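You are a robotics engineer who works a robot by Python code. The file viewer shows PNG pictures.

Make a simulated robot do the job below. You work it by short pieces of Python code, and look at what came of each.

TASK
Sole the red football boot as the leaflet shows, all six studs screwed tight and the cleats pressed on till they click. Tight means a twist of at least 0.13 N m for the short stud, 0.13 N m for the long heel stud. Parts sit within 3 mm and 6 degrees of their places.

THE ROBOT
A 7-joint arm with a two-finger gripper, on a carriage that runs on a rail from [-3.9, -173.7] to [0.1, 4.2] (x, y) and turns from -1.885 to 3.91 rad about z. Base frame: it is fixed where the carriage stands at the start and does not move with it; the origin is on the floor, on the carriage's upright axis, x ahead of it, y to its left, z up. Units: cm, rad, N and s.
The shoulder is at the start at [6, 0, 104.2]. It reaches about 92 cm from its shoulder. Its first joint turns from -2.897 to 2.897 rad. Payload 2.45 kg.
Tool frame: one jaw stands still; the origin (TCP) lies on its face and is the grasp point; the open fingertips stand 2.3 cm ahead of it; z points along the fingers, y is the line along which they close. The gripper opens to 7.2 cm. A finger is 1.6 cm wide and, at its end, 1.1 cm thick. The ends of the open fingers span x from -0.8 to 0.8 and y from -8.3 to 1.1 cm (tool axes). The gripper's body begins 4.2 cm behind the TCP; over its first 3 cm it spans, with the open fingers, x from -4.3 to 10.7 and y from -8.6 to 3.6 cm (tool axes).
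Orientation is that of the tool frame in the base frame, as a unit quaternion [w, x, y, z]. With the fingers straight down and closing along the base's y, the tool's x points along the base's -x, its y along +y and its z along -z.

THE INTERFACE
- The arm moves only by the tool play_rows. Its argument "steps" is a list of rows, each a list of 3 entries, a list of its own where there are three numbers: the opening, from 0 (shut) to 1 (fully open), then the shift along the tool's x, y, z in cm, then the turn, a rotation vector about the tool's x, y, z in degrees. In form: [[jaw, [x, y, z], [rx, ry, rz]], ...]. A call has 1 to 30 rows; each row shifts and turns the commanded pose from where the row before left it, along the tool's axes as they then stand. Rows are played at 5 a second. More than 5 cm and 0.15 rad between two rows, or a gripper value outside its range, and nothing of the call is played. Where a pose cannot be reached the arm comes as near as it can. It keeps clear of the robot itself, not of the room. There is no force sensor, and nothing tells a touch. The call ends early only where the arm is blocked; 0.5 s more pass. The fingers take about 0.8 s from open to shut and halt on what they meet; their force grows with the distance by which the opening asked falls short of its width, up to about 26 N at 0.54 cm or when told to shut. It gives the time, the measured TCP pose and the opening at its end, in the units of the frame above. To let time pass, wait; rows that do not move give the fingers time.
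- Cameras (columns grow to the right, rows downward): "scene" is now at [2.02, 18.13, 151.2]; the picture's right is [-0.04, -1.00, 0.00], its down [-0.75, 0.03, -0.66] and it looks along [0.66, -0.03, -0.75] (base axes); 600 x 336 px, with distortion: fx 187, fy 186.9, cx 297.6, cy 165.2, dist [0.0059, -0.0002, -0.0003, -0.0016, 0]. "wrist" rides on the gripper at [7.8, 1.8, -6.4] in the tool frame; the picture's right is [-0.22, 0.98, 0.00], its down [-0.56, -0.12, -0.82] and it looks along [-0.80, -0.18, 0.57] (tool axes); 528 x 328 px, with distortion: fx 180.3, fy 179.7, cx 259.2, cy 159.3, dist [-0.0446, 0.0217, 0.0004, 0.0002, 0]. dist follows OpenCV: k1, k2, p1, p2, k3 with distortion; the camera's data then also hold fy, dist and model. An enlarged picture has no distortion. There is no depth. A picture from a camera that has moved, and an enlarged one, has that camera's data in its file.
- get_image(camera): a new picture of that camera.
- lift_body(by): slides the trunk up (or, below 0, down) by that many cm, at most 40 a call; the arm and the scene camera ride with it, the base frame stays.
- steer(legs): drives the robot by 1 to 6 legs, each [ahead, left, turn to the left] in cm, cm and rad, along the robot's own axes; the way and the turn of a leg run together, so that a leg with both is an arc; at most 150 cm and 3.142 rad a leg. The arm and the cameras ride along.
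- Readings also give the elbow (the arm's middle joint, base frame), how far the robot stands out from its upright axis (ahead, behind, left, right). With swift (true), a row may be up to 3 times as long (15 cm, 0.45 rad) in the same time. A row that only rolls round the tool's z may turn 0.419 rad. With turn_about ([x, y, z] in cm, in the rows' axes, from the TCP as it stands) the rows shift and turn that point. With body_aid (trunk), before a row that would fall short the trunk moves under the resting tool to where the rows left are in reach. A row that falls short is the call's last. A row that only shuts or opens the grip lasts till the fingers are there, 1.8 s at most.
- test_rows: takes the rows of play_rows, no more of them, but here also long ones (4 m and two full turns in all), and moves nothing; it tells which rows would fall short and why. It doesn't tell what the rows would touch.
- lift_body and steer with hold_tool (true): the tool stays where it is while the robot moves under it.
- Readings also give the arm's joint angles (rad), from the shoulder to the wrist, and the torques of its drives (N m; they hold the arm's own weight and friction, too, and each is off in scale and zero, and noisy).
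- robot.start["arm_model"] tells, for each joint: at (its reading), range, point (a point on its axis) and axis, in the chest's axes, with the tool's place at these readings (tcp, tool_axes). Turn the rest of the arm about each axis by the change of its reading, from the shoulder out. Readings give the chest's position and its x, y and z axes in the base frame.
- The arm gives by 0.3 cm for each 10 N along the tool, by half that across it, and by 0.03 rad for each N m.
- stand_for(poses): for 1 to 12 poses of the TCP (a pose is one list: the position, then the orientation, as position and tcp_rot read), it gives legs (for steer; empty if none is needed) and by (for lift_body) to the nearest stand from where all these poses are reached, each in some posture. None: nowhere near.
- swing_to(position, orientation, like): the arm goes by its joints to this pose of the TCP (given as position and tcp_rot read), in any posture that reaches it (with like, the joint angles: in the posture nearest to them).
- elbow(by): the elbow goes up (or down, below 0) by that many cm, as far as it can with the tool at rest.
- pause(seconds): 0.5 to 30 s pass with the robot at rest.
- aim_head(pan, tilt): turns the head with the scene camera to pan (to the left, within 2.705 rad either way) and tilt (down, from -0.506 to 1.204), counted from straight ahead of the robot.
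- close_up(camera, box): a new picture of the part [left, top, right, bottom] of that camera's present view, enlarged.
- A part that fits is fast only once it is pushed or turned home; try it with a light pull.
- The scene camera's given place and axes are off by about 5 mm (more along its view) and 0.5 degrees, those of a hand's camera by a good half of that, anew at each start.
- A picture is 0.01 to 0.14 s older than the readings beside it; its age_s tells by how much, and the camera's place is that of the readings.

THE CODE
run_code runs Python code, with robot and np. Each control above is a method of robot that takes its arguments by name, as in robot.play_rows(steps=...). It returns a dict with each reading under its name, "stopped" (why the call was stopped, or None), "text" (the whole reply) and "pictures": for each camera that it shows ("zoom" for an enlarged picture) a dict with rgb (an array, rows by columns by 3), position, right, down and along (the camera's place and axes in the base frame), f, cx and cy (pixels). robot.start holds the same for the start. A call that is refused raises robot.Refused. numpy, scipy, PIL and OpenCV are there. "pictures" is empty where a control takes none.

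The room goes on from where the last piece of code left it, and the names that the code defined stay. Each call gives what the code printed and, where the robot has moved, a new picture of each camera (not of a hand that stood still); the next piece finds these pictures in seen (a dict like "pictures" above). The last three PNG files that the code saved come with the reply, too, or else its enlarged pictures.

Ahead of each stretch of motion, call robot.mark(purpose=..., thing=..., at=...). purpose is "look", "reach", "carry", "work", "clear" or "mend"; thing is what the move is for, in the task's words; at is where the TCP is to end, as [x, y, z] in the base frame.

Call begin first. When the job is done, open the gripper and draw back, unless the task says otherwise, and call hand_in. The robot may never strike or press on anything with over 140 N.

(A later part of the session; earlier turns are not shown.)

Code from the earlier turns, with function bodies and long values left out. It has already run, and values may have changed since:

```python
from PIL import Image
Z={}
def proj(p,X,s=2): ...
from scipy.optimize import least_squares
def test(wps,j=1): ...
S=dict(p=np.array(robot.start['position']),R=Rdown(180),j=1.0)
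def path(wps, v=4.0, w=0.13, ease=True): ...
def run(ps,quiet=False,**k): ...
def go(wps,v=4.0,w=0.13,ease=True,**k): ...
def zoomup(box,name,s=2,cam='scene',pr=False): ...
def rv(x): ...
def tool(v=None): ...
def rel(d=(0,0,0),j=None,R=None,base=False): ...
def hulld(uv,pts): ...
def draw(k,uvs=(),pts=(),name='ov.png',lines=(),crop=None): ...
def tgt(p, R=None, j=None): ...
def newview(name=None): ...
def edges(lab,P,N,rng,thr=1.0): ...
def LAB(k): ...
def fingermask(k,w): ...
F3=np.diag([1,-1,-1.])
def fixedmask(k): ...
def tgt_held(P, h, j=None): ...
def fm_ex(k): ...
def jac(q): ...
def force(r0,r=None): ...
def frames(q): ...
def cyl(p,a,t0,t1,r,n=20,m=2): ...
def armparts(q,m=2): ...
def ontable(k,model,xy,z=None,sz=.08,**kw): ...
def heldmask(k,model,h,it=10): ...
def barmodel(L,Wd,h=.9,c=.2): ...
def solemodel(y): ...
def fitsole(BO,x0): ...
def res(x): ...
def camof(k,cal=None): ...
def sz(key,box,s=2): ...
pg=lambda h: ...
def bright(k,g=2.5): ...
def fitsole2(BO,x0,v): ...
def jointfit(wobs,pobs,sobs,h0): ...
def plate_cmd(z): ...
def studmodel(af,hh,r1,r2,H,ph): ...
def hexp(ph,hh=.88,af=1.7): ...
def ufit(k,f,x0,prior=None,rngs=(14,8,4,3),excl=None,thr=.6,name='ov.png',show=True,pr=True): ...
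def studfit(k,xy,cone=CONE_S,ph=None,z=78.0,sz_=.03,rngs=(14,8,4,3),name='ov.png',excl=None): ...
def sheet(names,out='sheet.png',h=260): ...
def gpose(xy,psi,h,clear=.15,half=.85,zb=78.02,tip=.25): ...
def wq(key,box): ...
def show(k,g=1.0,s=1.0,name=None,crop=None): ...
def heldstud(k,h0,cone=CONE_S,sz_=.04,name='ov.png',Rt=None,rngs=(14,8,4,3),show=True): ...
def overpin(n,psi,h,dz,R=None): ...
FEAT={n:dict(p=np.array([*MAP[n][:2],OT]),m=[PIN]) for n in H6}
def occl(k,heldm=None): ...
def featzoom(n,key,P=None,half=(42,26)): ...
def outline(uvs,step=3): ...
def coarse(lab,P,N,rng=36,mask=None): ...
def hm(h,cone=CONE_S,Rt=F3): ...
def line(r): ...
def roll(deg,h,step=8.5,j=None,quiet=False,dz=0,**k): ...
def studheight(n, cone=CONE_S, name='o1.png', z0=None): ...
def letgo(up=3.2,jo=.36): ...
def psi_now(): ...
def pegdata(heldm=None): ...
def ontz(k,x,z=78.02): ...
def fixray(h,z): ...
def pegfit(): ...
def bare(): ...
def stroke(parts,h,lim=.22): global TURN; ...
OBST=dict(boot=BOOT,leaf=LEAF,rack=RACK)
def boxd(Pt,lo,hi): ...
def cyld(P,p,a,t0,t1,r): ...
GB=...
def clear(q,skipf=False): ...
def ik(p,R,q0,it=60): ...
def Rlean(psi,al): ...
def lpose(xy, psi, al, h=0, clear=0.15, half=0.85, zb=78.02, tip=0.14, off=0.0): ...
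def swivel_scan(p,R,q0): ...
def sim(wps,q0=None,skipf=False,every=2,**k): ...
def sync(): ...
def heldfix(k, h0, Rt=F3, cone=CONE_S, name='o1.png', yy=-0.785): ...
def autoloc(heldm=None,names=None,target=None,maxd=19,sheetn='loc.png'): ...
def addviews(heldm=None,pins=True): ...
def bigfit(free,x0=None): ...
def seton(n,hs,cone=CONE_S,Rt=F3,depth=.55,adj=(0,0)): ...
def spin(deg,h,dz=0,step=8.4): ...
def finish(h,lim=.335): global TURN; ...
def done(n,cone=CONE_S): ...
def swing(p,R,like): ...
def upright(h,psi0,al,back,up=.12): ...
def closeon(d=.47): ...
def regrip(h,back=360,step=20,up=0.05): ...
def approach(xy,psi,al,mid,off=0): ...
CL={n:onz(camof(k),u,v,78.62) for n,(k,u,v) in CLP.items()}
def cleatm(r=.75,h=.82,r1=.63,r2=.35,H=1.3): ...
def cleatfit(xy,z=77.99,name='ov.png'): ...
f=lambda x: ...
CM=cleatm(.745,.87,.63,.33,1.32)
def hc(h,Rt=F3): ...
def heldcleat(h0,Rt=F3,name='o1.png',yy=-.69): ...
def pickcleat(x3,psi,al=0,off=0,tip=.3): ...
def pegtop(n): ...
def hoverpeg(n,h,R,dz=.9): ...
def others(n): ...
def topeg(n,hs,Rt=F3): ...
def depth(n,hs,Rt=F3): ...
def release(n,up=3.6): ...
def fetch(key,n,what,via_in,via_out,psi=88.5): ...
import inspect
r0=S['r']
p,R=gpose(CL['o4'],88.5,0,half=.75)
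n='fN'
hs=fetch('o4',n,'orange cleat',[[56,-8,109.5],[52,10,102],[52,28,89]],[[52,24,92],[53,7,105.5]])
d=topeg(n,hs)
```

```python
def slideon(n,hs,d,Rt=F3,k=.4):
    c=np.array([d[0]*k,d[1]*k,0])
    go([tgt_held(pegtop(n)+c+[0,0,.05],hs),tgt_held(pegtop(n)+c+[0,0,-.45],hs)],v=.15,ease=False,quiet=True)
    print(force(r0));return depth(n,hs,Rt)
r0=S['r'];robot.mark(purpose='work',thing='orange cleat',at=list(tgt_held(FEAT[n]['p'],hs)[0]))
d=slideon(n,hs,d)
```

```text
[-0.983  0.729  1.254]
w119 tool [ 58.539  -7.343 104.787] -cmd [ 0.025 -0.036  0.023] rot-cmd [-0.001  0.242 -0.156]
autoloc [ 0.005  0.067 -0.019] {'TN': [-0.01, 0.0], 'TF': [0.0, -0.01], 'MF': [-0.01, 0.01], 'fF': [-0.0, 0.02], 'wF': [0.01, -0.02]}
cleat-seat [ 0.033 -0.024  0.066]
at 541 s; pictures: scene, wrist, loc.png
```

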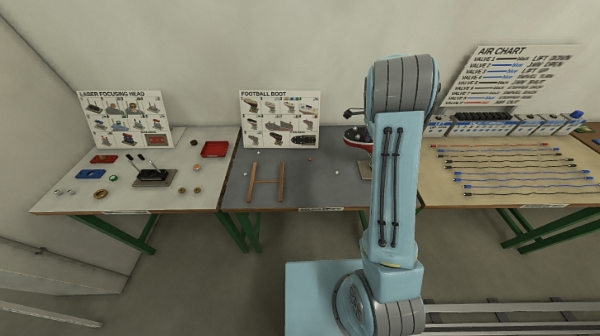

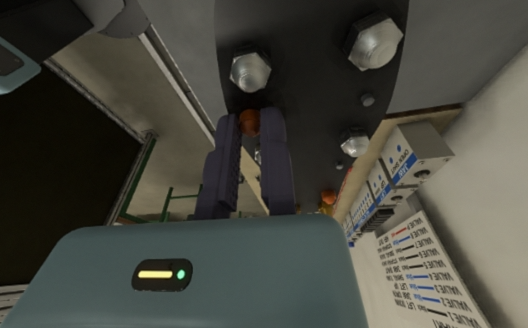

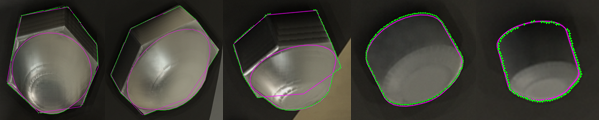

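```python
def presspull(n,hs,d,Rt=F3,push=.6,pull=.25):
    go([rel((0,0,-(d[2]+push)),base=True)],v=.2,ease=False,quiet=True);F=force(r0);print('press',F);d1=depth(n,hs,Rt)
    if F[2]<9 or d1[2]>.1: return d1
    go([rel((0,0,F[2]/24+pull),base=True)],v=.28,ease=False,quiet=True);print('pull',force(r0));return depth(n,hs,Rt)
d=presspull(n,hs,d)
```

```text
press [ 0.051  1.228 13.404]
w120 tool [ 58.565  -7.327 104.729] -cmd [ 0.051 -0.02   0.631] rot-cmd [-0.043  0.087 -0.125]
autoloc [-0.065  0.102 -0.049] {'TN': [-0.0, -0.0], 'TF': [-0.0, -0.01], 'MF': [-0.01, 0.01], 'fF': [-0.0, 0.02], 'wF': [0.02, -0.03]}
cleat-seat [-0.004  0.026 -0.024]
pull [ 4.436 -0.326 -5.597]
w121 tool [ 58.54   -7.285 104.779] -cmd [ 0.026  0.022 -0.128] rot-cmd [-0.092  0.109 -0.072]
autoloc [-0.045  0.066 -0.1  ] {'TN': [-0.01, -0.0], 'TF': [0.0, -0.01], 'MF': [-0.0, 0.01], 'fF': [-0.01, 0.03], 'wF': [0.02, -0.02]}
cleat-seat [-0.01   0.028 -0.025]
at 543 s; pictures: scene, wrist, loc.png
```

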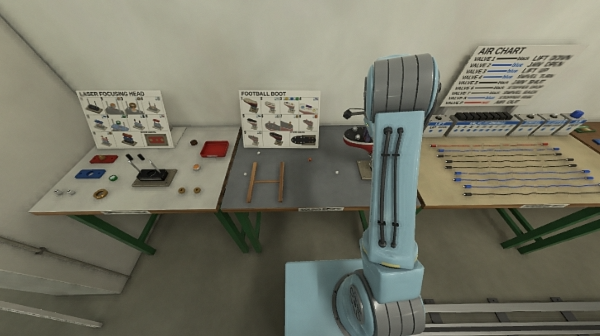

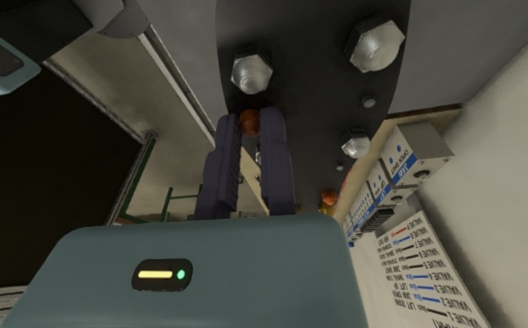

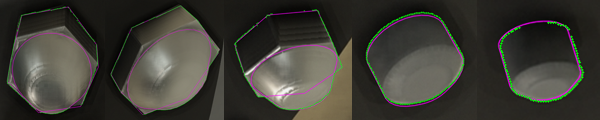

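```python
robot.mark(purpose='clear',thing='orange cleat',at=list(S['p']+[0.3,0,3.6]))
release(n)
autoloc(names=list(FEAT))
CL['o1']=np.array([69.55,13.06,78.62])
p,R=gpose(CL['o1'],88.5,0,half=.75);print(p)
vin=[[61,2,108.5],[66,10.5,102],[69.5,13,91]]
q=sim([(a,R,.38) for a in vin]+[(p+[0,0,3.8],R,.38),(p,R,.38)],skipf=False)
print(test([(a,R,.38) for a in vin]+[(p+[0,0,3.8],R,.38),(p,R,.38)]))
```

```text
w122 tool [ 58.744  -7.536 108.274] -cmd [-0.07  -0.222 -0.113] rot-cmd [-0.037 -0.128 -0.038]
autoloc [ 0.002  0.131 -0.034] {'TN': [-0.0, 0.0], 'TF': [0.0, 0.0], 'MN': [0.01, -0.02], 'MF': [0.0, -0.01], 'fN': [0.01, 0.01], 'fF': [-0.0, 0.0]}
[70.45  13.036 80.57 ]
worst {'boot': ('fing', 1.9, [59.0, -6.0, 108.0]), 'leaf': ('fing', 7.0, [70.0, 13.0, 81.0]), 'rack': ('cam', 7.8, [70.0, 13.0, 81.0]), 'table': ('hous', 6.8, [70.0, 13.0, 81.0])} q [-0.3   1.16 -0.33  1.17  0.12  1.02  1.23] elbow [ 43.  14. 117.]
Traceback (most recent call last):
  File "code156", line 8, in <module>
    print(test([(a,R,.38) for a in vin]+[(p+[0,0,3.8],R,.38),(p,R,.38)]))
          ~~~~^^^^^^^^^^^^^^^^^^^^^^^^^^^^^^^^^^^^^^^^^^^^^^^^^^^^^^^^^^
  File "code10", line 18, in test
    for p,R in wps: rows.append(row_to(p0,R0,p,R,j));p0,R0=np.array(p,float),R
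        ^^^
ValueError: too many values to unpack (expected 2)
at 545 s; pictures: scene, wrist, loc.png
```

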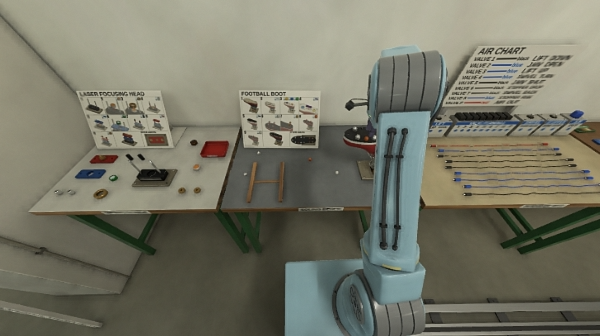

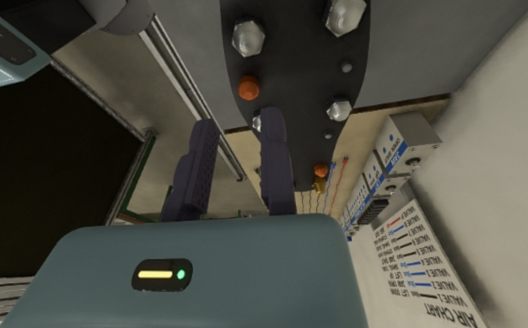

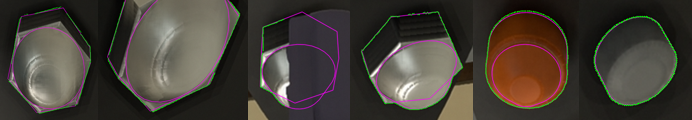

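```python
print(test([(a,R) for a in vin]+[(p+[0,0,3.8],R),(p,R)]))
print(clear(q))
qq=np.array(S['r']['joint angles'])
for pp,RR,j in path([(a,R,.38) for a in vin]+[(p+[0,0,3.8],R,.38),(p,R,.38)]):
    qq,e=ik(pp,RR,qq);print(pp.round(0),clear(qq)['boot'],frames(qq)[3][0].round(0))
```

```text
every row is in reach
{'stopped': None, 'text': 'every row is in reach', 'every row is in reach': '', 'pictures': {}}
{'boot': ('fa', 9.6), 'leaf': ('fing', 7.0), 'rack': ('cam', 7.8), 'table': ('hous', 6.8)}
[ 59.  -6. 108.] ('fing', 1.9) [ 30.   5. 137.]
[ 60.  -2. 108.] ('fing', 1.9) [ 30.   7. 137.]
[ 61.   2. 108.] ('fing', 2.9) [ 31.   8. 136.]
[ 63.   5. 106.] ('fing', 3.7) [ 32.  10. 135.]
[ 64.   8. 104.] ('motor', 6.1) [ 34.  11. 133.]
[ 66.  11. 102.] ('motor', 6.8) [ 35.  13. 131.]
[67. 11. 98.] ('motor', 6.9) [ 37.  13. 129.]
[68. 12. 94.] ('motor', 8.1) [ 39.  14. 126.]
[70. 13. 90.] ('motor', 9.2) [ 40.  14. 123.]
[70. 13. 87.] ('j6', 9.6) [ 42.  14. 121.]
[70. 13. 83.] ('j6', 9.7) [ 43.  14. 118.]
[70. 13. 81.] ('fa', 9.6) [ 43.  14. 117.]
at 545 s; pictures: scene, wrist
```

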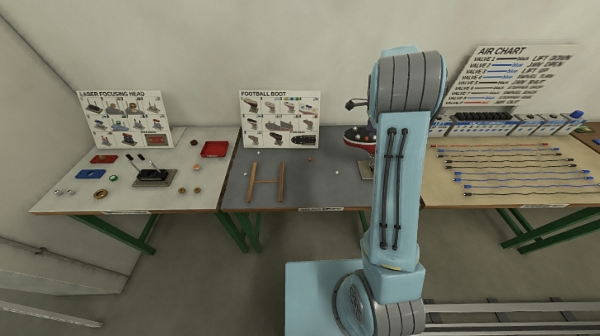

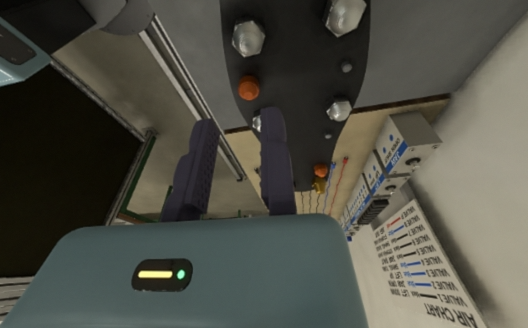

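```python
n='fF'
hs=fetch('o1',n,'orange cleat',[[61,2,109],[66,10.5,102],[69.5,13,91]],[[69.5,12.5,93],[67.5,9.5,103],[65.5,2,109]])
```

```text
worst {'boot': ('motor', 6.1, [64.0, 7.0, 105.0]), 'leaf': ('motor', 7.5, [70.0, 13.0, 81.0]), 'rack': ('cam', 7.8, [70.0, 13.0, 81.0]), 'table': ('hous', 6.8, [70.0, 13.0, 81.0])} q [-0.3   1.16 -0.33  1.17  0.12  1.02  1.23] elbow [ 43.  14. 117.]
w123 tool [70.537 13.327 82.613] -cmd [0.088 0.29  0.043] rot-cmd [-0.03  -0.004 -0.002]
ufit [69.698 13.118 78.061] inl 0.99
cleat [69.679 13.062 77.99 ]
t 550.9 err [-0.01 -0.14  0.17] z 80.76 lag [ 0.  0. -0.] w 1.33 q7 1.225 tq [-1.35, -28.69, -1.51, -5.51, -0.13, 0.04, 0.07]
w124 tool [70.554 12.958 80.717] -cmd [ 0.005 -0.081  0.127] rot-cmd [-0.061  0.101  0.041]
[ 0.084 -0.872  2.729]
ufit [ 0.097 -0.62   2.629] inl 0.73
held [-0.018 -0.654  2.754] 0.17
worst {'boot': ('hous', 6.2, [65.0, -7.0, 106.0]), 'leaf': ('motor', 8.5, [71.0, 13.0, 83.0]), 'rack': ('cam', 9.6, [71.0, 13.0, 83.0]), 'table': ('hous', 8.8, [71.0, 13.0, 83.0])} q [-0.03  0.72 -0.41  1.26 -0.12  1.44  0.8 ] elbow [ 36.   3. 132.]
w125 tool [ 65.13   -7.558 106.057] -cmd [-0.183 -0.076 -0.177] rot-cmd [-0.055  0.129  0.029]
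autoloc [-0.018  0.036  0.04 ] {'TN': [0.01, 0.0], 'TF': [-0.01, -0.0], 'MN': [-0.01, -0.02], 'fN': [0.0, 0.01], 'fF': [0.0, 0.0]}
[-0.207 -0.043  0.764]
at 555 s; pictures: scene, wrist, pick.png, loc.png
```

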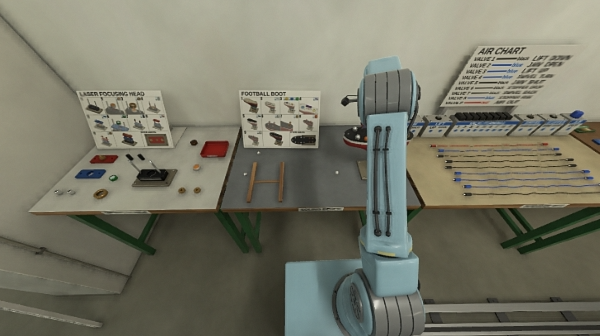

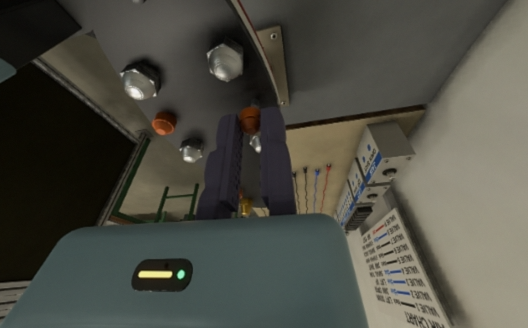

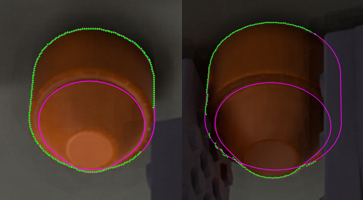

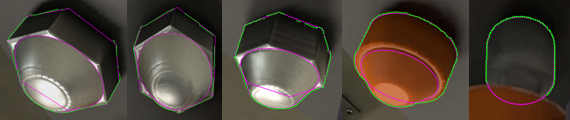

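```python
d=topeg(n,hs)
```

```text
w126 tool [ 65.523  -7.405 105.511] -cmd [0.204 0.073 0.028] rot-cmd [-0.009  0.121 -0.008]
autoloc [0.018 0.022 0.025] {'TN': [0.01, 0.01], 'TF': [-0.01, -0.0], 'MN': [0.01, -0.02], 'MF': [-0.0, -0.0], 'fN': [-0.0, 0.0]}
over [0.222 0.098 0.203]
at 555 s; pictures: scene, wrist, loc0.png
```

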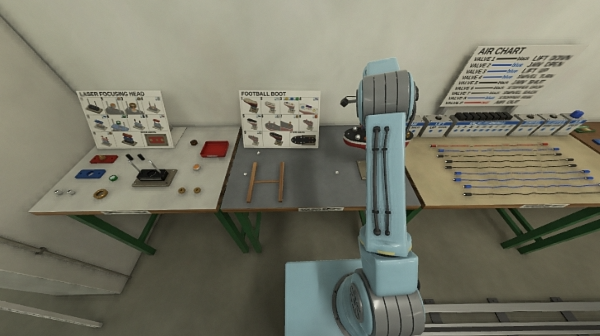

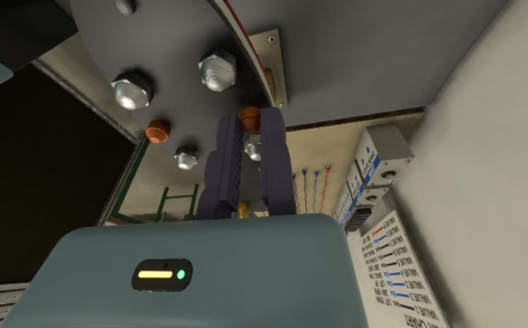

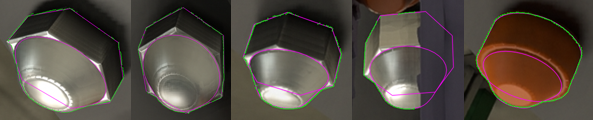

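```python
r0=S['r'];robot.mark(purpose='work',thing='orange cleat',at=list(tgt_held(FEAT[n]['p'],hs)[0]))
c=np.array([d[0]*.3,d[1]*.3,0])
go([tgt_held(pegtop(n)+c+[0,0,.1],hs),tgt_held(pegtop(n)+c+[0,0,-.2],hs)],v=.15,ease=False,quiet=True)
print(force(r0));d=depth(n,hs)
```

```text
[ 0.376 -0.19  -0.242]
w127 tool [ 65.312  -7.509 105.221] -cmd [0.149 0.038 0.141] rot-cmd [-0.096  0.086 -0.036]
autoloc [-0.026  0.097 -0.06 ] {'TN': [0.01, 0.01], 'TF': [-0.0, -0.0], 'MN': [-0.0, -0.02], 'MF': [-0.01, -0.01], 'fN': [-0.01, 0.01]}
cleat-seat [-0.031  0.066  0.328]
at 557 s; pictures: scene, wrist, loc.png
```

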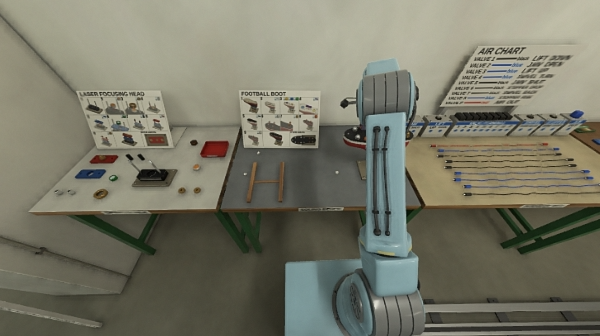

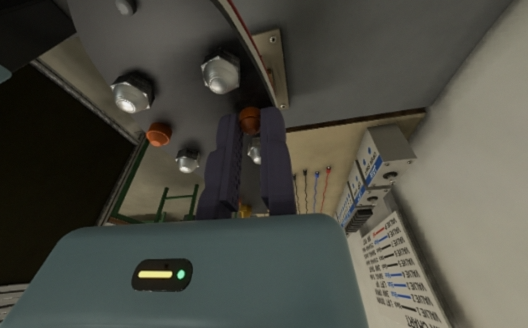

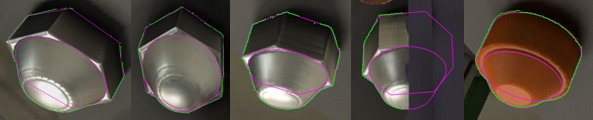

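```python
d=presspull(n,hs,d,push=.62)
```

```text
press [ 0.059  2.41  10.909]
w128 tool [ 65.312  -7.614 104.707] -cmd [ 0.148 -0.066  0.575] rot-cmd [ 0.064  0.012 -0.053]
autoloc [-0.006  0.1    0.046] {'TN': [0.02, 0.0], 'TF': [-0.0, -0.0], 'MN': [-0.02, -0.02], 'MF': [-0.01, -0.01], 'fN': [0.0, 0.01]}
cleat-seat [-0.008 -0.028 -0.081]
pull [ 1.185 -0.084 -7.883]
w129 tool [ 65.285  -7.617 104.8  ] -cmd [ 0.122 -0.07  -0.036] rot-cmd [-0.061  0.201  0.01 ]
autoloc [ 0.04   0.116 -0.04 ] {'TN': [0.01, 0.0], 'TF': [-0.01, 0.0], 'MN': [-0.01, -0.02], 'MF': [-0.0, -0.01], 'fN': [-0.0, 0.01]}
cleat-seat [ 0.003 -0.022 -0.072]
at 559 s; pictures: scene, wrist, loc.png
```

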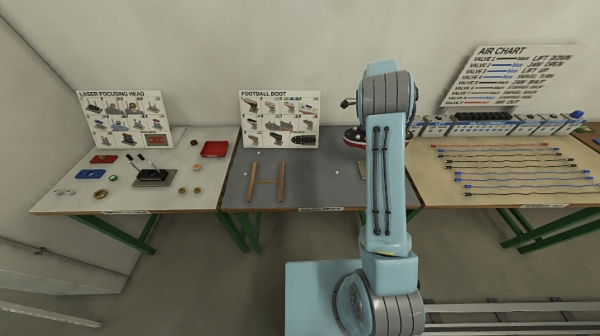

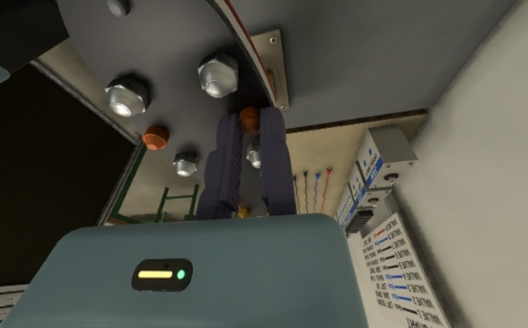

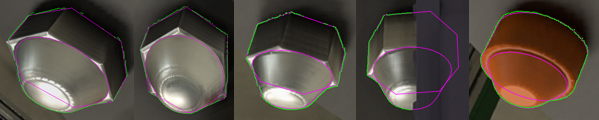

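```python
robot.mark(purpose='clear',thing='orange cleat',at=list(S['p']+[0.3,0,3.6]))
release(n)
autoloc(names=list(FEAT))
print({k:FEAT[k]['p'].round(2).tolist() for k in FEAT})
print(GB);print({k:(v.min(0),v.max(0),len(v)) for k,v in OBST.items()})
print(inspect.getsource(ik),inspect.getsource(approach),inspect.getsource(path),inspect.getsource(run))
```

```text
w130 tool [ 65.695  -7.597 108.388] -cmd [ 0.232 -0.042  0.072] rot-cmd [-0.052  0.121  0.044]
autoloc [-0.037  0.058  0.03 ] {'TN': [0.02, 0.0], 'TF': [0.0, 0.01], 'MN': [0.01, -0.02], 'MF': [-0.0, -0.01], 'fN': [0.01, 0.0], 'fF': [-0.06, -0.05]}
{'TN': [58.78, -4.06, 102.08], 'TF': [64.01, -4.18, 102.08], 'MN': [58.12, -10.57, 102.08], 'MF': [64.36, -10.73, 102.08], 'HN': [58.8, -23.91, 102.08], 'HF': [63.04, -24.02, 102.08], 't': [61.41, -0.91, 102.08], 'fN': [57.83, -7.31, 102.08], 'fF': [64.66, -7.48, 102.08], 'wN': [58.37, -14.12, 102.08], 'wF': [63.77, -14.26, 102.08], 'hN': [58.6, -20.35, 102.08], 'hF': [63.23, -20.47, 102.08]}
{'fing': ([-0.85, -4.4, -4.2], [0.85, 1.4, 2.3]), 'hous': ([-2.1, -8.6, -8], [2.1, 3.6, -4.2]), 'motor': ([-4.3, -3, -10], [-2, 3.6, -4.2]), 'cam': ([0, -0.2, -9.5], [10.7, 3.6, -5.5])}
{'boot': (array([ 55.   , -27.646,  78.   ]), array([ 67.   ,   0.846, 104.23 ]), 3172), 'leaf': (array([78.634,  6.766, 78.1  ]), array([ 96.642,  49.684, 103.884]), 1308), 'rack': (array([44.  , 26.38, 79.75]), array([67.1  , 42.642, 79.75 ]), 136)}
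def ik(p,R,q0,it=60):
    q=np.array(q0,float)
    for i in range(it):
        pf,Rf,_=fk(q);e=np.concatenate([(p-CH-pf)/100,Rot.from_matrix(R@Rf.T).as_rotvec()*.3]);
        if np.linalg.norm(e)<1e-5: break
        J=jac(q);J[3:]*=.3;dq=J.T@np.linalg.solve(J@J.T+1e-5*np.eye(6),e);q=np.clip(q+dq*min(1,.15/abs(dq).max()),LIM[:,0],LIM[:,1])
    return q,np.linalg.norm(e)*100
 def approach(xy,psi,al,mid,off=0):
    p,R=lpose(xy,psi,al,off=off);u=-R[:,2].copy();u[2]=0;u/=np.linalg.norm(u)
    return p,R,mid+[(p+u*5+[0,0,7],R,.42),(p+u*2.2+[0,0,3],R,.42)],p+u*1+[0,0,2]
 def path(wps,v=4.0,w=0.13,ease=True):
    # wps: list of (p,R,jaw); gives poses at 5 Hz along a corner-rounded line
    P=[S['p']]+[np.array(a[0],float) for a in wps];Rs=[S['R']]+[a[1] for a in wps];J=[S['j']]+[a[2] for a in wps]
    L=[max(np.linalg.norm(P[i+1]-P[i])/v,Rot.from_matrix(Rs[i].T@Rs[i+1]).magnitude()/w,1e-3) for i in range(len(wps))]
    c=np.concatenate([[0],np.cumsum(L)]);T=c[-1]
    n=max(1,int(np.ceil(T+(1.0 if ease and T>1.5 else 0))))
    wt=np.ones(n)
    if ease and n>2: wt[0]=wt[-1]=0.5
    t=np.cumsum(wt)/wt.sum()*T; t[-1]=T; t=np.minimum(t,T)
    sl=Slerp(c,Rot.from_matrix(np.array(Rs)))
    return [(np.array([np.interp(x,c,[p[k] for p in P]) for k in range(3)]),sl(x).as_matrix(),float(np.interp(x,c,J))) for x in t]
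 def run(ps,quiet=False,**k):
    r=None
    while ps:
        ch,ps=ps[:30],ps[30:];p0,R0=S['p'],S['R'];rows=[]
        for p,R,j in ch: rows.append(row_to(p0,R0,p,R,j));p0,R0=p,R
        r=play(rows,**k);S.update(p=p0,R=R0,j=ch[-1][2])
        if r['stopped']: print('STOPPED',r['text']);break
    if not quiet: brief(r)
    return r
at 561 s; pictures: scene, wrist, loc.png
```

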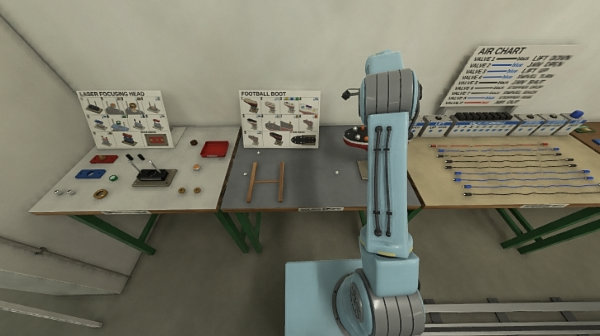

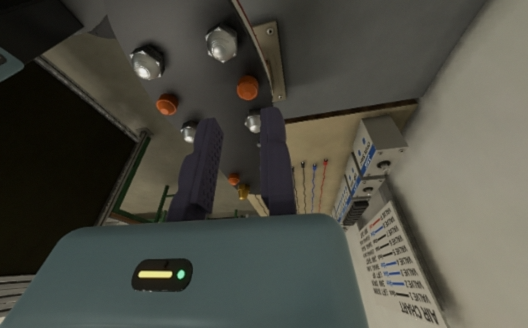

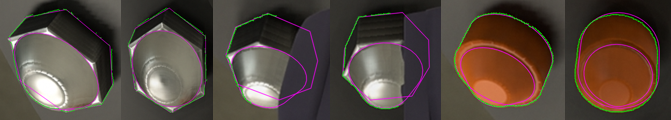

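```python
featzoom('fF','k',P=FEAT['fF']['p']+[0,0,.6],half=(40,25));c=camof('k')
f=lambda x:[proj(c,m+x[:3]) for m in CM]
x,sc=ufit('k',f,FEAT['fF']['p'].copy(),lambda x:[(x[2]-102.08)/.02],(10,5,3),fm_ex('k'),name='ov.png');print(x-FEAT['fF']['p'])
q0=np.array([-0.3,1.16,-0.33,1.17,0.12,1.02,1.23])
print('wm')
for psi in (60,90,110,130,150,180):
    for al in (-10,-15,-20,-25):
        p,R=lpose(CL['wm'],psi,al,clear=.12,half=.75,zb=77.99,tip=.25)
        q,e=ik(p,R,q0,it=200);print(psi,al,round(e,2),clear(q),q.round(2))
```

```text
ufit [ 64.674  -7.341 102.379] inl 0.99
[0.015 0.141 0.299]
wm
60 -10 0.0 {'boot': ('j6', 0.0), 'leaf': ('cam', 10.7), 'rack': ('cam', 17.2), 'table': ('cam', 6.2)} [-0.3   1.05 -0.52  1.59  0.24  0.83  1.52]
60 -15 0.0 {'boot': ('j6', 0.0), 'leaf': ('cam', 10.0), 'rack': ('cam', 16.5), 'table': ('cam', 5.2)} [-0.36  1.09 -0.58  1.55  0.17  0.9   1.56]
60 -20 0.0 {'boot': ('j6', 0.4), 'leaf': ('cam', 9.4), 'rack': ('cam', 15.9), 'table': ('cam', 4.2)} [-0.4   1.13 -0.63  1.51  0.11  0.97  1.6 ]
60 -25 0.0 {'boot': ('j6', 2.1), 'leaf': ('cam', 8.8), 'rack': ('cam', 15.1), 'table': ('cam', 3.1)} [-0.44  1.17 -0.67  1.46  0.04  1.05  1.63]
90 -10 0.0 {'boot': ('j6', 0.0), 'leaf': ('cam', 15.6), 'rack': ('cam', 15.2), 'table': ('cam', 6.2)} [-0.26  1.   -0.4   1.66  0.14  0.64  1.17]
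90 -15 0.0 {'boot': ('j6', 0.0), 'leaf': ('cam', 15.2), 'rack': ('cam', 14.5), 'table': ('cam', 5.2)} [-0.34  1.02 -0.47  1.66  0.1   0.64  1.25]
90 -20 0.0 {'boot': ('j6', 1.1), 'leaf': ('cam', 14.9), 'rack': ('cam', 13.7), 'table': ('cam', 4.2)} [-0.41  1.05 -0.54  1.65  0.06  0.65  1.32]
90 -25 0.0 {'boot': ('j6', 2.8), 'leaf': ('cam', 14.7), 'rack': ('cam', 12.8), 'table': ('cam', 3.1)} [-0.48  1.09 -0.61  1.64  0.02  0.66  1.38]
110 -10 0.0 {'boot': ('j6', 0.0), 'leaf': ('hous', 16.8), 'rack': ('cam', 14.4), 'table': ('cam', 6.2)} [-0.21  0.96 -0.31  1.71  0.07  0.51  0.94]
110 -15 0.0 {'boot': ('j6', 0.1), 'leaf': ('hous', 16.8), 'rack': ('cam', 13.7), 'table': ('cam', 5.2)} [-0.29  0.97 -0.39  1.73  0.05  0.46  1.03]
110 -20 0.0 {'boot': ('j6', 1.7), 'leaf': ('hous', 16.8), 'rack': ('cam', 13.0), 'table': ('cam', 4.2)} [-0.38  1.   -0.47  1.75  0.03  0.42  1.12]
110 -25 0.0 {'boot': ('j6', 3.3), 'leaf': ('hous', 16.9), 'rack': ('cam', 12.2), 'table': ('cam', 3.1)} [-0.46  1.03 -0.55  1.77  0.01  0.39  1.2 ]
130 -10 0.0 {'boot': ('j6', 0.0), 'leaf': ('motor', 16.5), 'rack': ('cam', 15.0), 'table': ('cam', 6.2)} [-0.14  0.93 -0.21  1.76 -0.01  0.41  0.7 ]
130 -15 0.0 {'boot': ('j6', 0.2), 'leaf': ('motor', 16.8), 'rack': ('cam', 14.4), 'table': ('cam', 5.2)} [-0.22  0.93 -0.28  1.8  -0.02  0.31  0.8 ]
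130 -20 0.0 {'boot': ('j6', 1.8), 'leaf': ('motor', 17.1), 'rack': ('cam', 13.8), 'table': ('cam', 4.2)} [-0.31  0.95 -0.37  1.84 -0.02  0.22  0.9 ]
130 -25 0.0 {'boot': ('j6', 3.5), 'leaf': ('motor', 17.4), 'rack': ('cam', 13.1), 'table': ('cam', 3.1)} [-0.4   0.97 -0.46  1.88 -0.02  0.14  1.  ]
150 -10 0.0 {'boot': ('j6', 0.0), 'leaf': ('motor', 16.3), 'rack': ('cam', 17.0), 'table': ('cam', 6.2)} [-0.05  0.91 -0.1   1.8  -0.11  0.33  0.46]
150 -15 0.0 {'boot': ('j6', 0.0), 'leaf': ('motor', 16.8), 'rack': ('cam', 16.6), 'table': ('cam', 5.2)} [-0.11  0.9  -0.16  1.86 -0.11  0.19  0.56]
150 -20 0.0 {'boot': ('j6', 1.7), 'leaf': ('motor', 17.3), 'rack': ('cam', 16.2), 'table': ('cam', 4.2)} [-0.19  0.9  -0.24  1.91 -0.1   0.06  0.66]
150 -25 0.0 {'boot': ('j6', 3.3), 'leaf': ('fing', 17.7), 'rack': ('cam', 15.7), 'table': ('cam', 3.1)} [-0.28  0.92 -0.33  1.96 -0.09 -0.07  0.77]
180 -10 0.0 {'boot': ('j6', 0.0), 'leaf': ('motor', 17.4), 'rack': ('cam', 22.2), 'table': ('cam', 6.2)} [ 0.11  0.9   0.08  1.83 -0.29  0.28  0.07]
180 -15 0.0 {'boot': ('j6', 0.0), 'leaf': ('motor', 18.1), 'rack': ('cam', 22.0), 'table': ('cam', 5.2)} [ 0.1   0.88  0.06  1.9  -0.29  0.12  0.15]
180 -20 0.0 {'boot': ('j6', 0.9), 'leaf': ('fing', 18.4), 'rack': ('cam', 21.8), 'table': ('cam', 4.2)} [ 0.07  0.87  0.01  1.96 -0.29 -0.04  0.25]
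180 -25 0.0 {'boot': ('j6', 2.4), 'leaf': ('fing', 18.5), 'rack': ('cam', 21.7), 'table': ('cam', 3.1)} [ 0.02  0.87 -0.06  2.01 -0.29 -0.22  0.37]
at 561 s; pictures: ov.png
```

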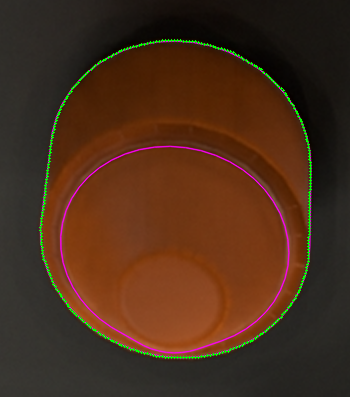

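```python
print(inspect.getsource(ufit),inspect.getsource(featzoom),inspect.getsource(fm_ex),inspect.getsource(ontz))
for m_ in ('fN','fF'):
    featzoom(m_,'k',P=FEAT[m_]['p']+[0,0,.6],half=(40,25));c=camof('k')
    f=lambda x:[proj(c,m+x[:3]) for m in CM]
    for pr in (.02,.002,1.):
        x,sc=ufit('k',f,FEAT[m_]['p'].copy(),lambda x:[(x[2]-102.08)/pr],(10,5,3),fm_ex('k'),name='_%s.png'%m_);print(m_,pr,x-FEAT[m_]['p'])
sheet(['_fN.png','_fF.png'],'cmp.png',h=400)
sz('bt',[340,118,384,143])
```

```text
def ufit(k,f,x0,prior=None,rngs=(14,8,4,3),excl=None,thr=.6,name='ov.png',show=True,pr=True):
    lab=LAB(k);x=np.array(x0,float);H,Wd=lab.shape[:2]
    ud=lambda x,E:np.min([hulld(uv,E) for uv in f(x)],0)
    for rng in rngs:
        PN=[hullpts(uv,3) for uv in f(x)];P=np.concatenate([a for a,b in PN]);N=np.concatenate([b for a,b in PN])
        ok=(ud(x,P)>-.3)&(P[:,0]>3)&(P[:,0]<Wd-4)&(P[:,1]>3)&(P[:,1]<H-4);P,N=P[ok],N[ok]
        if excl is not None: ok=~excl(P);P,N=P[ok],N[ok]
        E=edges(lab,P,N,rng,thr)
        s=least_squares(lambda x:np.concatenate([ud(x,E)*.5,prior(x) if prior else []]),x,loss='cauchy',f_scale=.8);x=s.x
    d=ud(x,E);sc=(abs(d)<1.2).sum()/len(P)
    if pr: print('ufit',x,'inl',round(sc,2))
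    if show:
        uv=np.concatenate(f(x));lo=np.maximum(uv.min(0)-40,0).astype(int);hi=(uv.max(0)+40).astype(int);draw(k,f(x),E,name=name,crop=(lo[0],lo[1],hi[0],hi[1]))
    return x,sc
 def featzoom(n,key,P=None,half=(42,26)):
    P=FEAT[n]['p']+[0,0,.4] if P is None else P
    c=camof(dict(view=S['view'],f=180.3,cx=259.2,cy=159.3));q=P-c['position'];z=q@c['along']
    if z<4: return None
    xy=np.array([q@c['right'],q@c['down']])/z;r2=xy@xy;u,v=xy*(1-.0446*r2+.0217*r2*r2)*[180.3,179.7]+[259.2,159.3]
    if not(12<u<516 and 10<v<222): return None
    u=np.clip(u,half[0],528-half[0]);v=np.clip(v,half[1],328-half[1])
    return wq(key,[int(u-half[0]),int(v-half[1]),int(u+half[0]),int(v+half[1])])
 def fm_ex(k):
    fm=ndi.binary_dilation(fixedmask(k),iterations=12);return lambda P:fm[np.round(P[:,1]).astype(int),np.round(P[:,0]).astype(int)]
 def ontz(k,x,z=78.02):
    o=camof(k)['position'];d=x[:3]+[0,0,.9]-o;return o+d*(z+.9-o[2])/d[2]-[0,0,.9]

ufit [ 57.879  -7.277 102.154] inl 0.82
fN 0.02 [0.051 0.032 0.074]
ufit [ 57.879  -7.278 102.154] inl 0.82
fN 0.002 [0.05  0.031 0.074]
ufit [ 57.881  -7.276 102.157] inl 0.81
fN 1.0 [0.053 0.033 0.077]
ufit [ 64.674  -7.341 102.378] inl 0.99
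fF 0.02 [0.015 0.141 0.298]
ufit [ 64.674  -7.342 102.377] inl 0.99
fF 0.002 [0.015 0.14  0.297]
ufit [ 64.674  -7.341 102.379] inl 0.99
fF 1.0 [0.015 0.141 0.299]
at 561 s; pictures: cmp.png, bt.png
```

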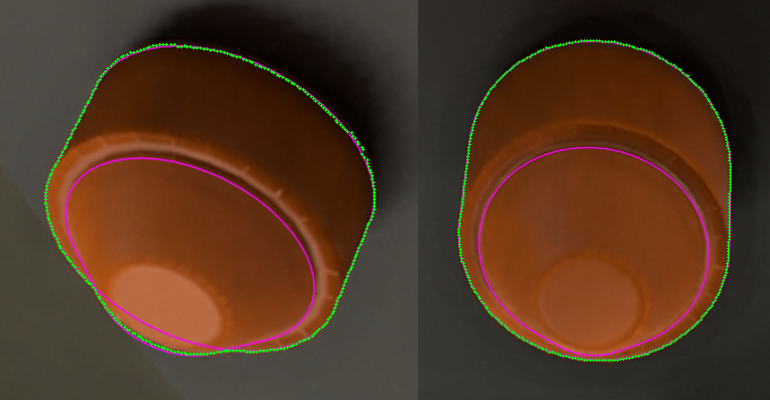

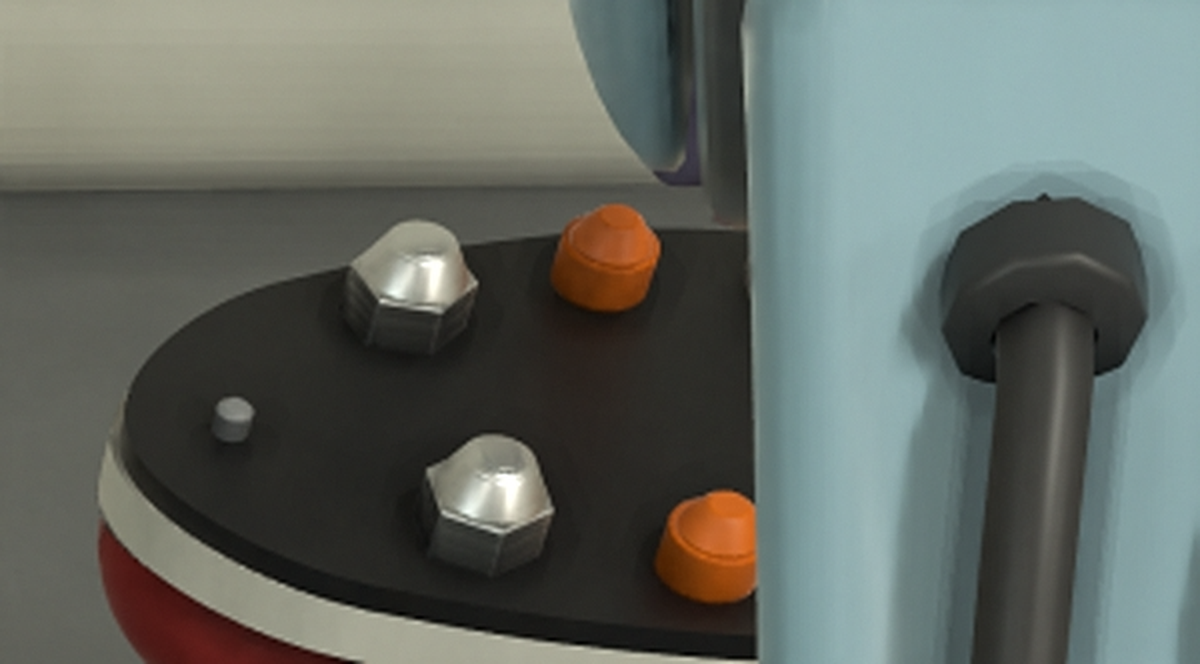

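```python
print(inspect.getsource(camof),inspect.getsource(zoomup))
sz('bt',[340,118,384,143],s=1);c=camof('bt');print(Z['bt']['rgb'].shape,c['position'],c['f'])
lab=LAB('bt');ims=[]
for m_ in ('t','TN','TF','fN','fF'):
    U=[proj(c,M+FEAT[m_]['p']) for M in FEAT[m_]['m']];P,N=outline(U)
    ok=P[:,0]<Z['bt']['rgb'].shape[1]*745/1200
    d0=coarse(lab,P[ok],N[ok],rng=25).astype(float) if m_=='t' else d00
    if m_=='t': d00=d0
    d=coarse(lab,(P+d0)[ok],N[ok],rng=8)+d0
    for rng in (3,2):
        P,N=outline([a+d for a in U]);ok=P[:,0]<Z['bt']['rgb'].shape[1]*745/1200;E=edges(lab,P[ok],N[ok],rng,.3)
        d=least_squares(lambda d:np.min([hulld(a+d,E) for a in U],0),d,loss='cauchy',f_scale=.7).x
    X=FEAT[m_]['p'];print(m_,d.round(2),'px per cm z',(proj(c,X+[0,0,1])-proj(c,X)).round(1),'x',(proj(c,X+[1,0,0])-proj(c,X)).round(1),'y',(proj(c,X+[0,1,0])-proj(c,X)).round(1))
    uv=np.concatenate(U)+d;lo=(uv.min(0)-12).astype(int);hi=(uv.max(0)+12).astype(int);draw('bt',[a+d for a in U],E,name='_%s.png'%m_,crop=(lo[0],lo[1],hi[0],hi[1]));ims.append('_%s.png'%m_)
sheet(ims,'cmp.png',h=220)
```

```text
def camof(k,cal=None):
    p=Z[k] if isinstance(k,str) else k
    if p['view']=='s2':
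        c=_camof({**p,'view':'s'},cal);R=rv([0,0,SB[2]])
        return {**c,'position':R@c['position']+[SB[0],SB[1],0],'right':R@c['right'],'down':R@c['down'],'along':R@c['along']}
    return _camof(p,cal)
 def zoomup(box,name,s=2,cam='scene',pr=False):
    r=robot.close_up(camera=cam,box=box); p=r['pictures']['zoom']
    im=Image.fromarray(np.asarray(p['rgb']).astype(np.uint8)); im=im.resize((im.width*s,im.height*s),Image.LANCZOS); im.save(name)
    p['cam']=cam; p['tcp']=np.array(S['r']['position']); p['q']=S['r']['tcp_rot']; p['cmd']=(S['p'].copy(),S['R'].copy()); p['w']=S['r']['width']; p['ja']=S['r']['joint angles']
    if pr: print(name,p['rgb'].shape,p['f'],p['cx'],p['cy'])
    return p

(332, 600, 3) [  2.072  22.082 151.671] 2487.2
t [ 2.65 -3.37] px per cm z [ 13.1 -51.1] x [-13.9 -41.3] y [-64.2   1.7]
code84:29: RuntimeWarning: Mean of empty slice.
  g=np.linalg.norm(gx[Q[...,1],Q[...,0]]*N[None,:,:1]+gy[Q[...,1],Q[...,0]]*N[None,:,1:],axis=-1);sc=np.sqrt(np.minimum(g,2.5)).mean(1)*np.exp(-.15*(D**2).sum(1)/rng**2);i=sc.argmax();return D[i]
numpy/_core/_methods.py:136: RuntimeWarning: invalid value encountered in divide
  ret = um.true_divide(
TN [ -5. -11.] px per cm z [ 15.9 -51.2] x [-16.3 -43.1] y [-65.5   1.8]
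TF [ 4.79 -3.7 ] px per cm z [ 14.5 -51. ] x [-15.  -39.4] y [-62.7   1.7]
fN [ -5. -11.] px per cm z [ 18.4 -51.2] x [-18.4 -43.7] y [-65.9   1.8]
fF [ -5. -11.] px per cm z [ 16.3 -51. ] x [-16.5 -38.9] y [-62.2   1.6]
at 561 s; pictures: bt.png, cmp.png
```

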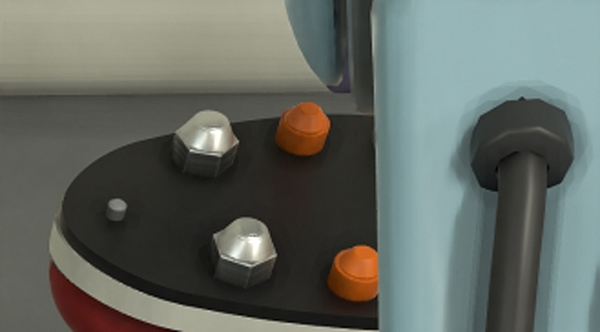

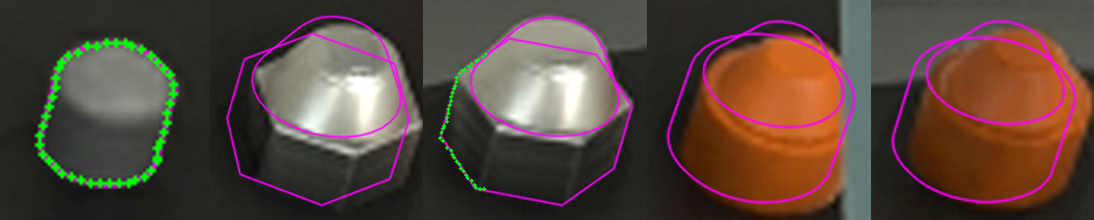

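```python
sz('bt',[340,118,384,143],s=2);c=camof('bt');lab=LAB('bt');print(lab.shape);ims=[]
def scfit(k,names,okf=lambda P:np.ones(len(P),bool),d0=(3,-3),rng0=14):
    c=camof(k);lab=LAB(k);ims=[];out={}
    for m_ in names:
        U=[proj(c,M+FEAT[m_]['p']) for M in FEAT[m_]['m']];P,N=outline(U);ok=okf(P)
        d=(coarse(lab,(P+d0)[ok],N[ok],rng=rng0)+d0).astype(float)
        for rng in (5,3):
            P,N=outline([a+d for a in U]);ok=okf(P);E=edges(lab,P[ok],N[ok],rng,.3)
            d=least_squares(lambda d:np.min([hulld(a+d,E) for a in U],0),d,loss='cauchy',f_scale=1.).x
        out[m_]=d;print(m_,d.round(1))
        uv=np.concatenate(U)+d;lo=np.maximum((uv.min(0)-12).astype(int),0);hi=(uv.max(0)+12).astype(int);draw(k,[a+d for a in U],E,name='_%s.png'%m_,crop=(lo[0],lo[1],hi[0],hi[1]));ims.append('_%s.png'%m_)
    sheet(ims,'cmp.png',h=220 if len(names)<7 else 110);return out
o=scfit('bt',('t','TN','TF','fN','fF'),lambda P:P[:,0]<745)
```

```text
(664, 1200, 3)
t [ 2.7 -3.5]
TN [ 5.  -5.6]
TF [ 5.2 -5. ]
fN [ 2.8 -3.2]
fF [ 4.9 -6.7]
at 561 s; pictures: bt.png, cmp.png
```

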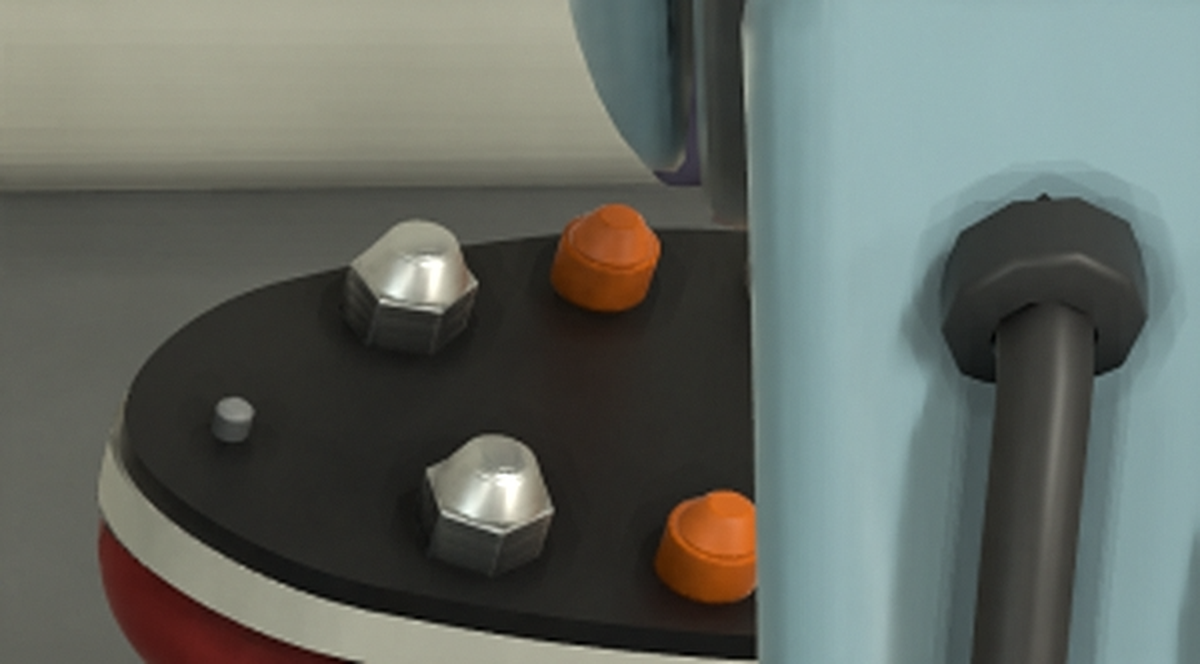

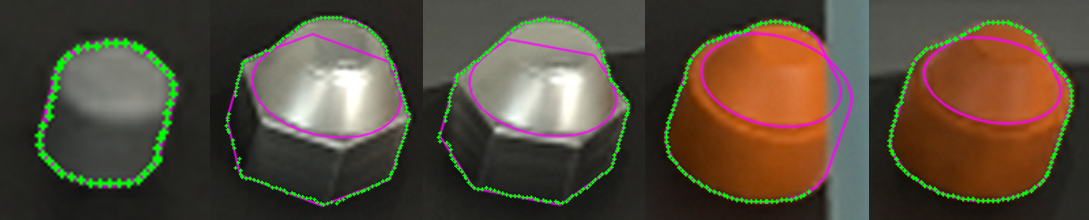

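```python
ims=[]
for m_ in ('hF','hN','fF','fN'):
    k='L'+m_;c=camof(k);print(k,Z[k]['view'],(c['position']-FEAT[m_]['p']).round(2))
    f=lambda x:[proj(c,m+x[:3]) for m in CM]
    x,sc=ufit(k,f,FEAT[m_]['p'].copy(),None,(10,5,3),fm_ex(k),name='_%s.png'%m_);print(m_,x-FEAT[m_]['p']);ims.append('_%s.png'%m_)
sheet(ims,'cmp.png',h=300)
for m_ in ('TN','TF','MN'):
    k='L'+m_;c=camof(k);f=lambda x:[proj(c,m+x[:3]) for m in FEAT[m_]['m']]
    x,sc=ufit(k,f,FEAT[m_]['p'].copy(),None,(6,4,3),fm_ex(k),show=False);print(m_,Z[k]['view'],x-FEAT[m_]['p'])
print([(round(np.linalg.norm(m[:,:2],axis=1).max(),3),m[:,2].min(),m[:,2].max()) for m in CM])
```

```text
LhF w114 [ 2.81  7.42 12.49]
ufit [ 63.265 -20.365 102.241] inl 1.0
hF [0.036 0.102 0.161]
LhN w114 [ 7.44  7.31 12.49]
ufit [ 58.699 -20.272 102.205] inl 0.99
hN [0.101 0.078 0.125]
LfF w130 [ 2.78  7.41 12.39]
ufit [ 64.676  -7.327 102.403] inl 1.0
fF [0.018 0.155 0.323]
LfN w130 [ 9.61  7.24 12.39]
ufit [ 57.942  -7.227 102.21 ] inl 0.97
fN [0.114 0.082 0.13 ]
ufit [ 58.797  -4.053 102.083] inl 0.5
TN w130 [0.012 0.004 0.003]
ufit [ 64.005  -4.194 102.026] inl 0.51
TF w130 [-0.002 -0.015 -0.054]
ufit [ 58.224 -10.488 102.191] inl 0.42
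MN w130 [0.099 0.078 0.111]
[(np.float64(0.745), np.float64(0.0), np.float64(0.87)), (np.float64(0.63), np.float64(0.87), np.float64(1.32))]
at 561 s; pictures: cmp.png
```

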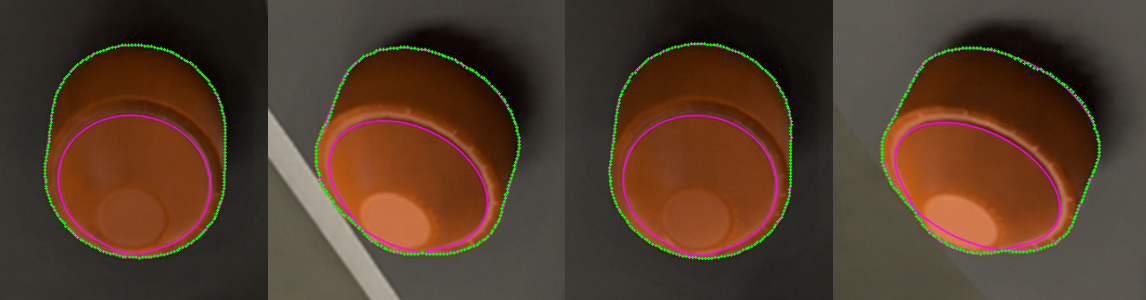

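```python
n='fF';x3=FEAT[n]['p']+[-.04,0,.1]
p,R=lpose(x3,88.5,0,clear=.15,half=.75,zb=102.12,tip=.3);print(p)
robot.mark(purpose='mend',thing='orange cleat',at=list(p))
go([tgt(p+[.05,0,1.5],R=R,j=.33),tgt(p+[0.05,0,0],R=R,j=.3)],v=1.0,ease=False)
newview();autoloc(names=list(FEAT));tp,tR=tool();print(tR.T@(x3-tp),tp-p)
```

```text
[ 65.518  -7.506 104.72 ]
t 562.4 pos [65.79, -7.56, 104.74] err [0.185 0.003 0.05 ] rerr [-0.08   0.082  0.041] w 2.11 stop None
  q [-0.031, 0.745, -0.412, 1.267, -0.105, 1.407, 0.803] tq [-1.16, -24.34, -1.45, -6.54, -0.16, 0.1, 0.08] chest [0.14, 4.04, 104.1]
w131 tool [ 65.675  -7.64  104.72 ] -cmd [ 0.069 -0.077  0.03 ] rot-cmd [-0.077  0.098  0.016]
autoloc [-0.007  0.101 -0.001] {'TN': [0.03, 0.01], 'TF': [0.0, 0.0], 'MN': [-0.0, -0.0], 'MF': [-0.01, 0.01], 'fN': [0.0, 0.02], 'fF': [-0.07, -0.04], 'wF': [0.02, -0.03]}
[ 0.032 -1.045  2.541] [ 0.149 -0.033 -0.001]
at 562 s; pictures: scene, wrist, loc.png
```

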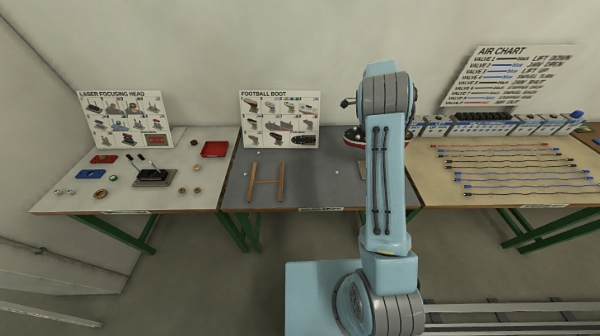

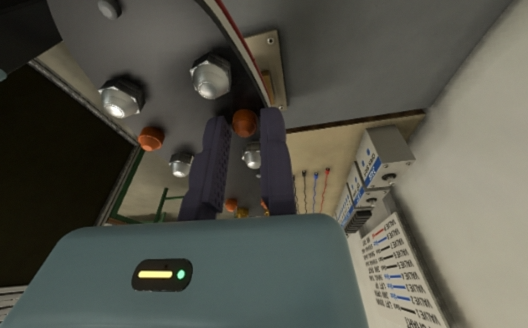

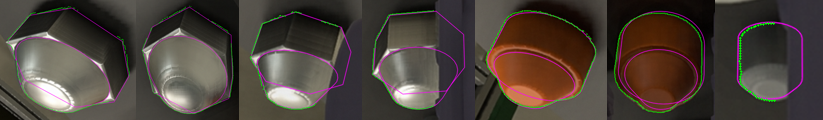

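```python
featzoom('fF','k',P=FEAT['fF']['p']+[0,0,.6],half=(40,25));c=camof('k')
f=lambda x:[proj(c,m+x[:3]) for m in CM]
x,sc=ufit('k',f,FEAT['fF']['p']+[-.05,0,0],None,(10,5,3),fm_ex('k'),name='ov.png');print(x-FEAT['fF']['p'])
f=lambda x:[proj(c,m@rv([x[3],x[4],0]).T+x[:3]) for m in CM]
x,sc=ufit('k',f,np.r_[x,0,0],None,(5,3),fm_ex('k'),name='ov2.png');print(x[:3]-FEAT['fF']['p'],np.degrees(x[3:]))
im=Image.open('k.png');a=np.asarray(im).astype(float);Image.fromarray((255*(a/255)**.55).astype(np.uint8)).save('kb.png')
```

```text
ufit [ 64.657  -7.357 102.269] inl 0.92
[-0.002  0.125  0.189]
ufit [ 64.663  -7.352 102.299  -0.029   0.005] inl 0.9
[0.004 0.13  0.219] [-1.683  0.289]
at 562 s; pictures: ov.png, ov2.png, kb.png
```

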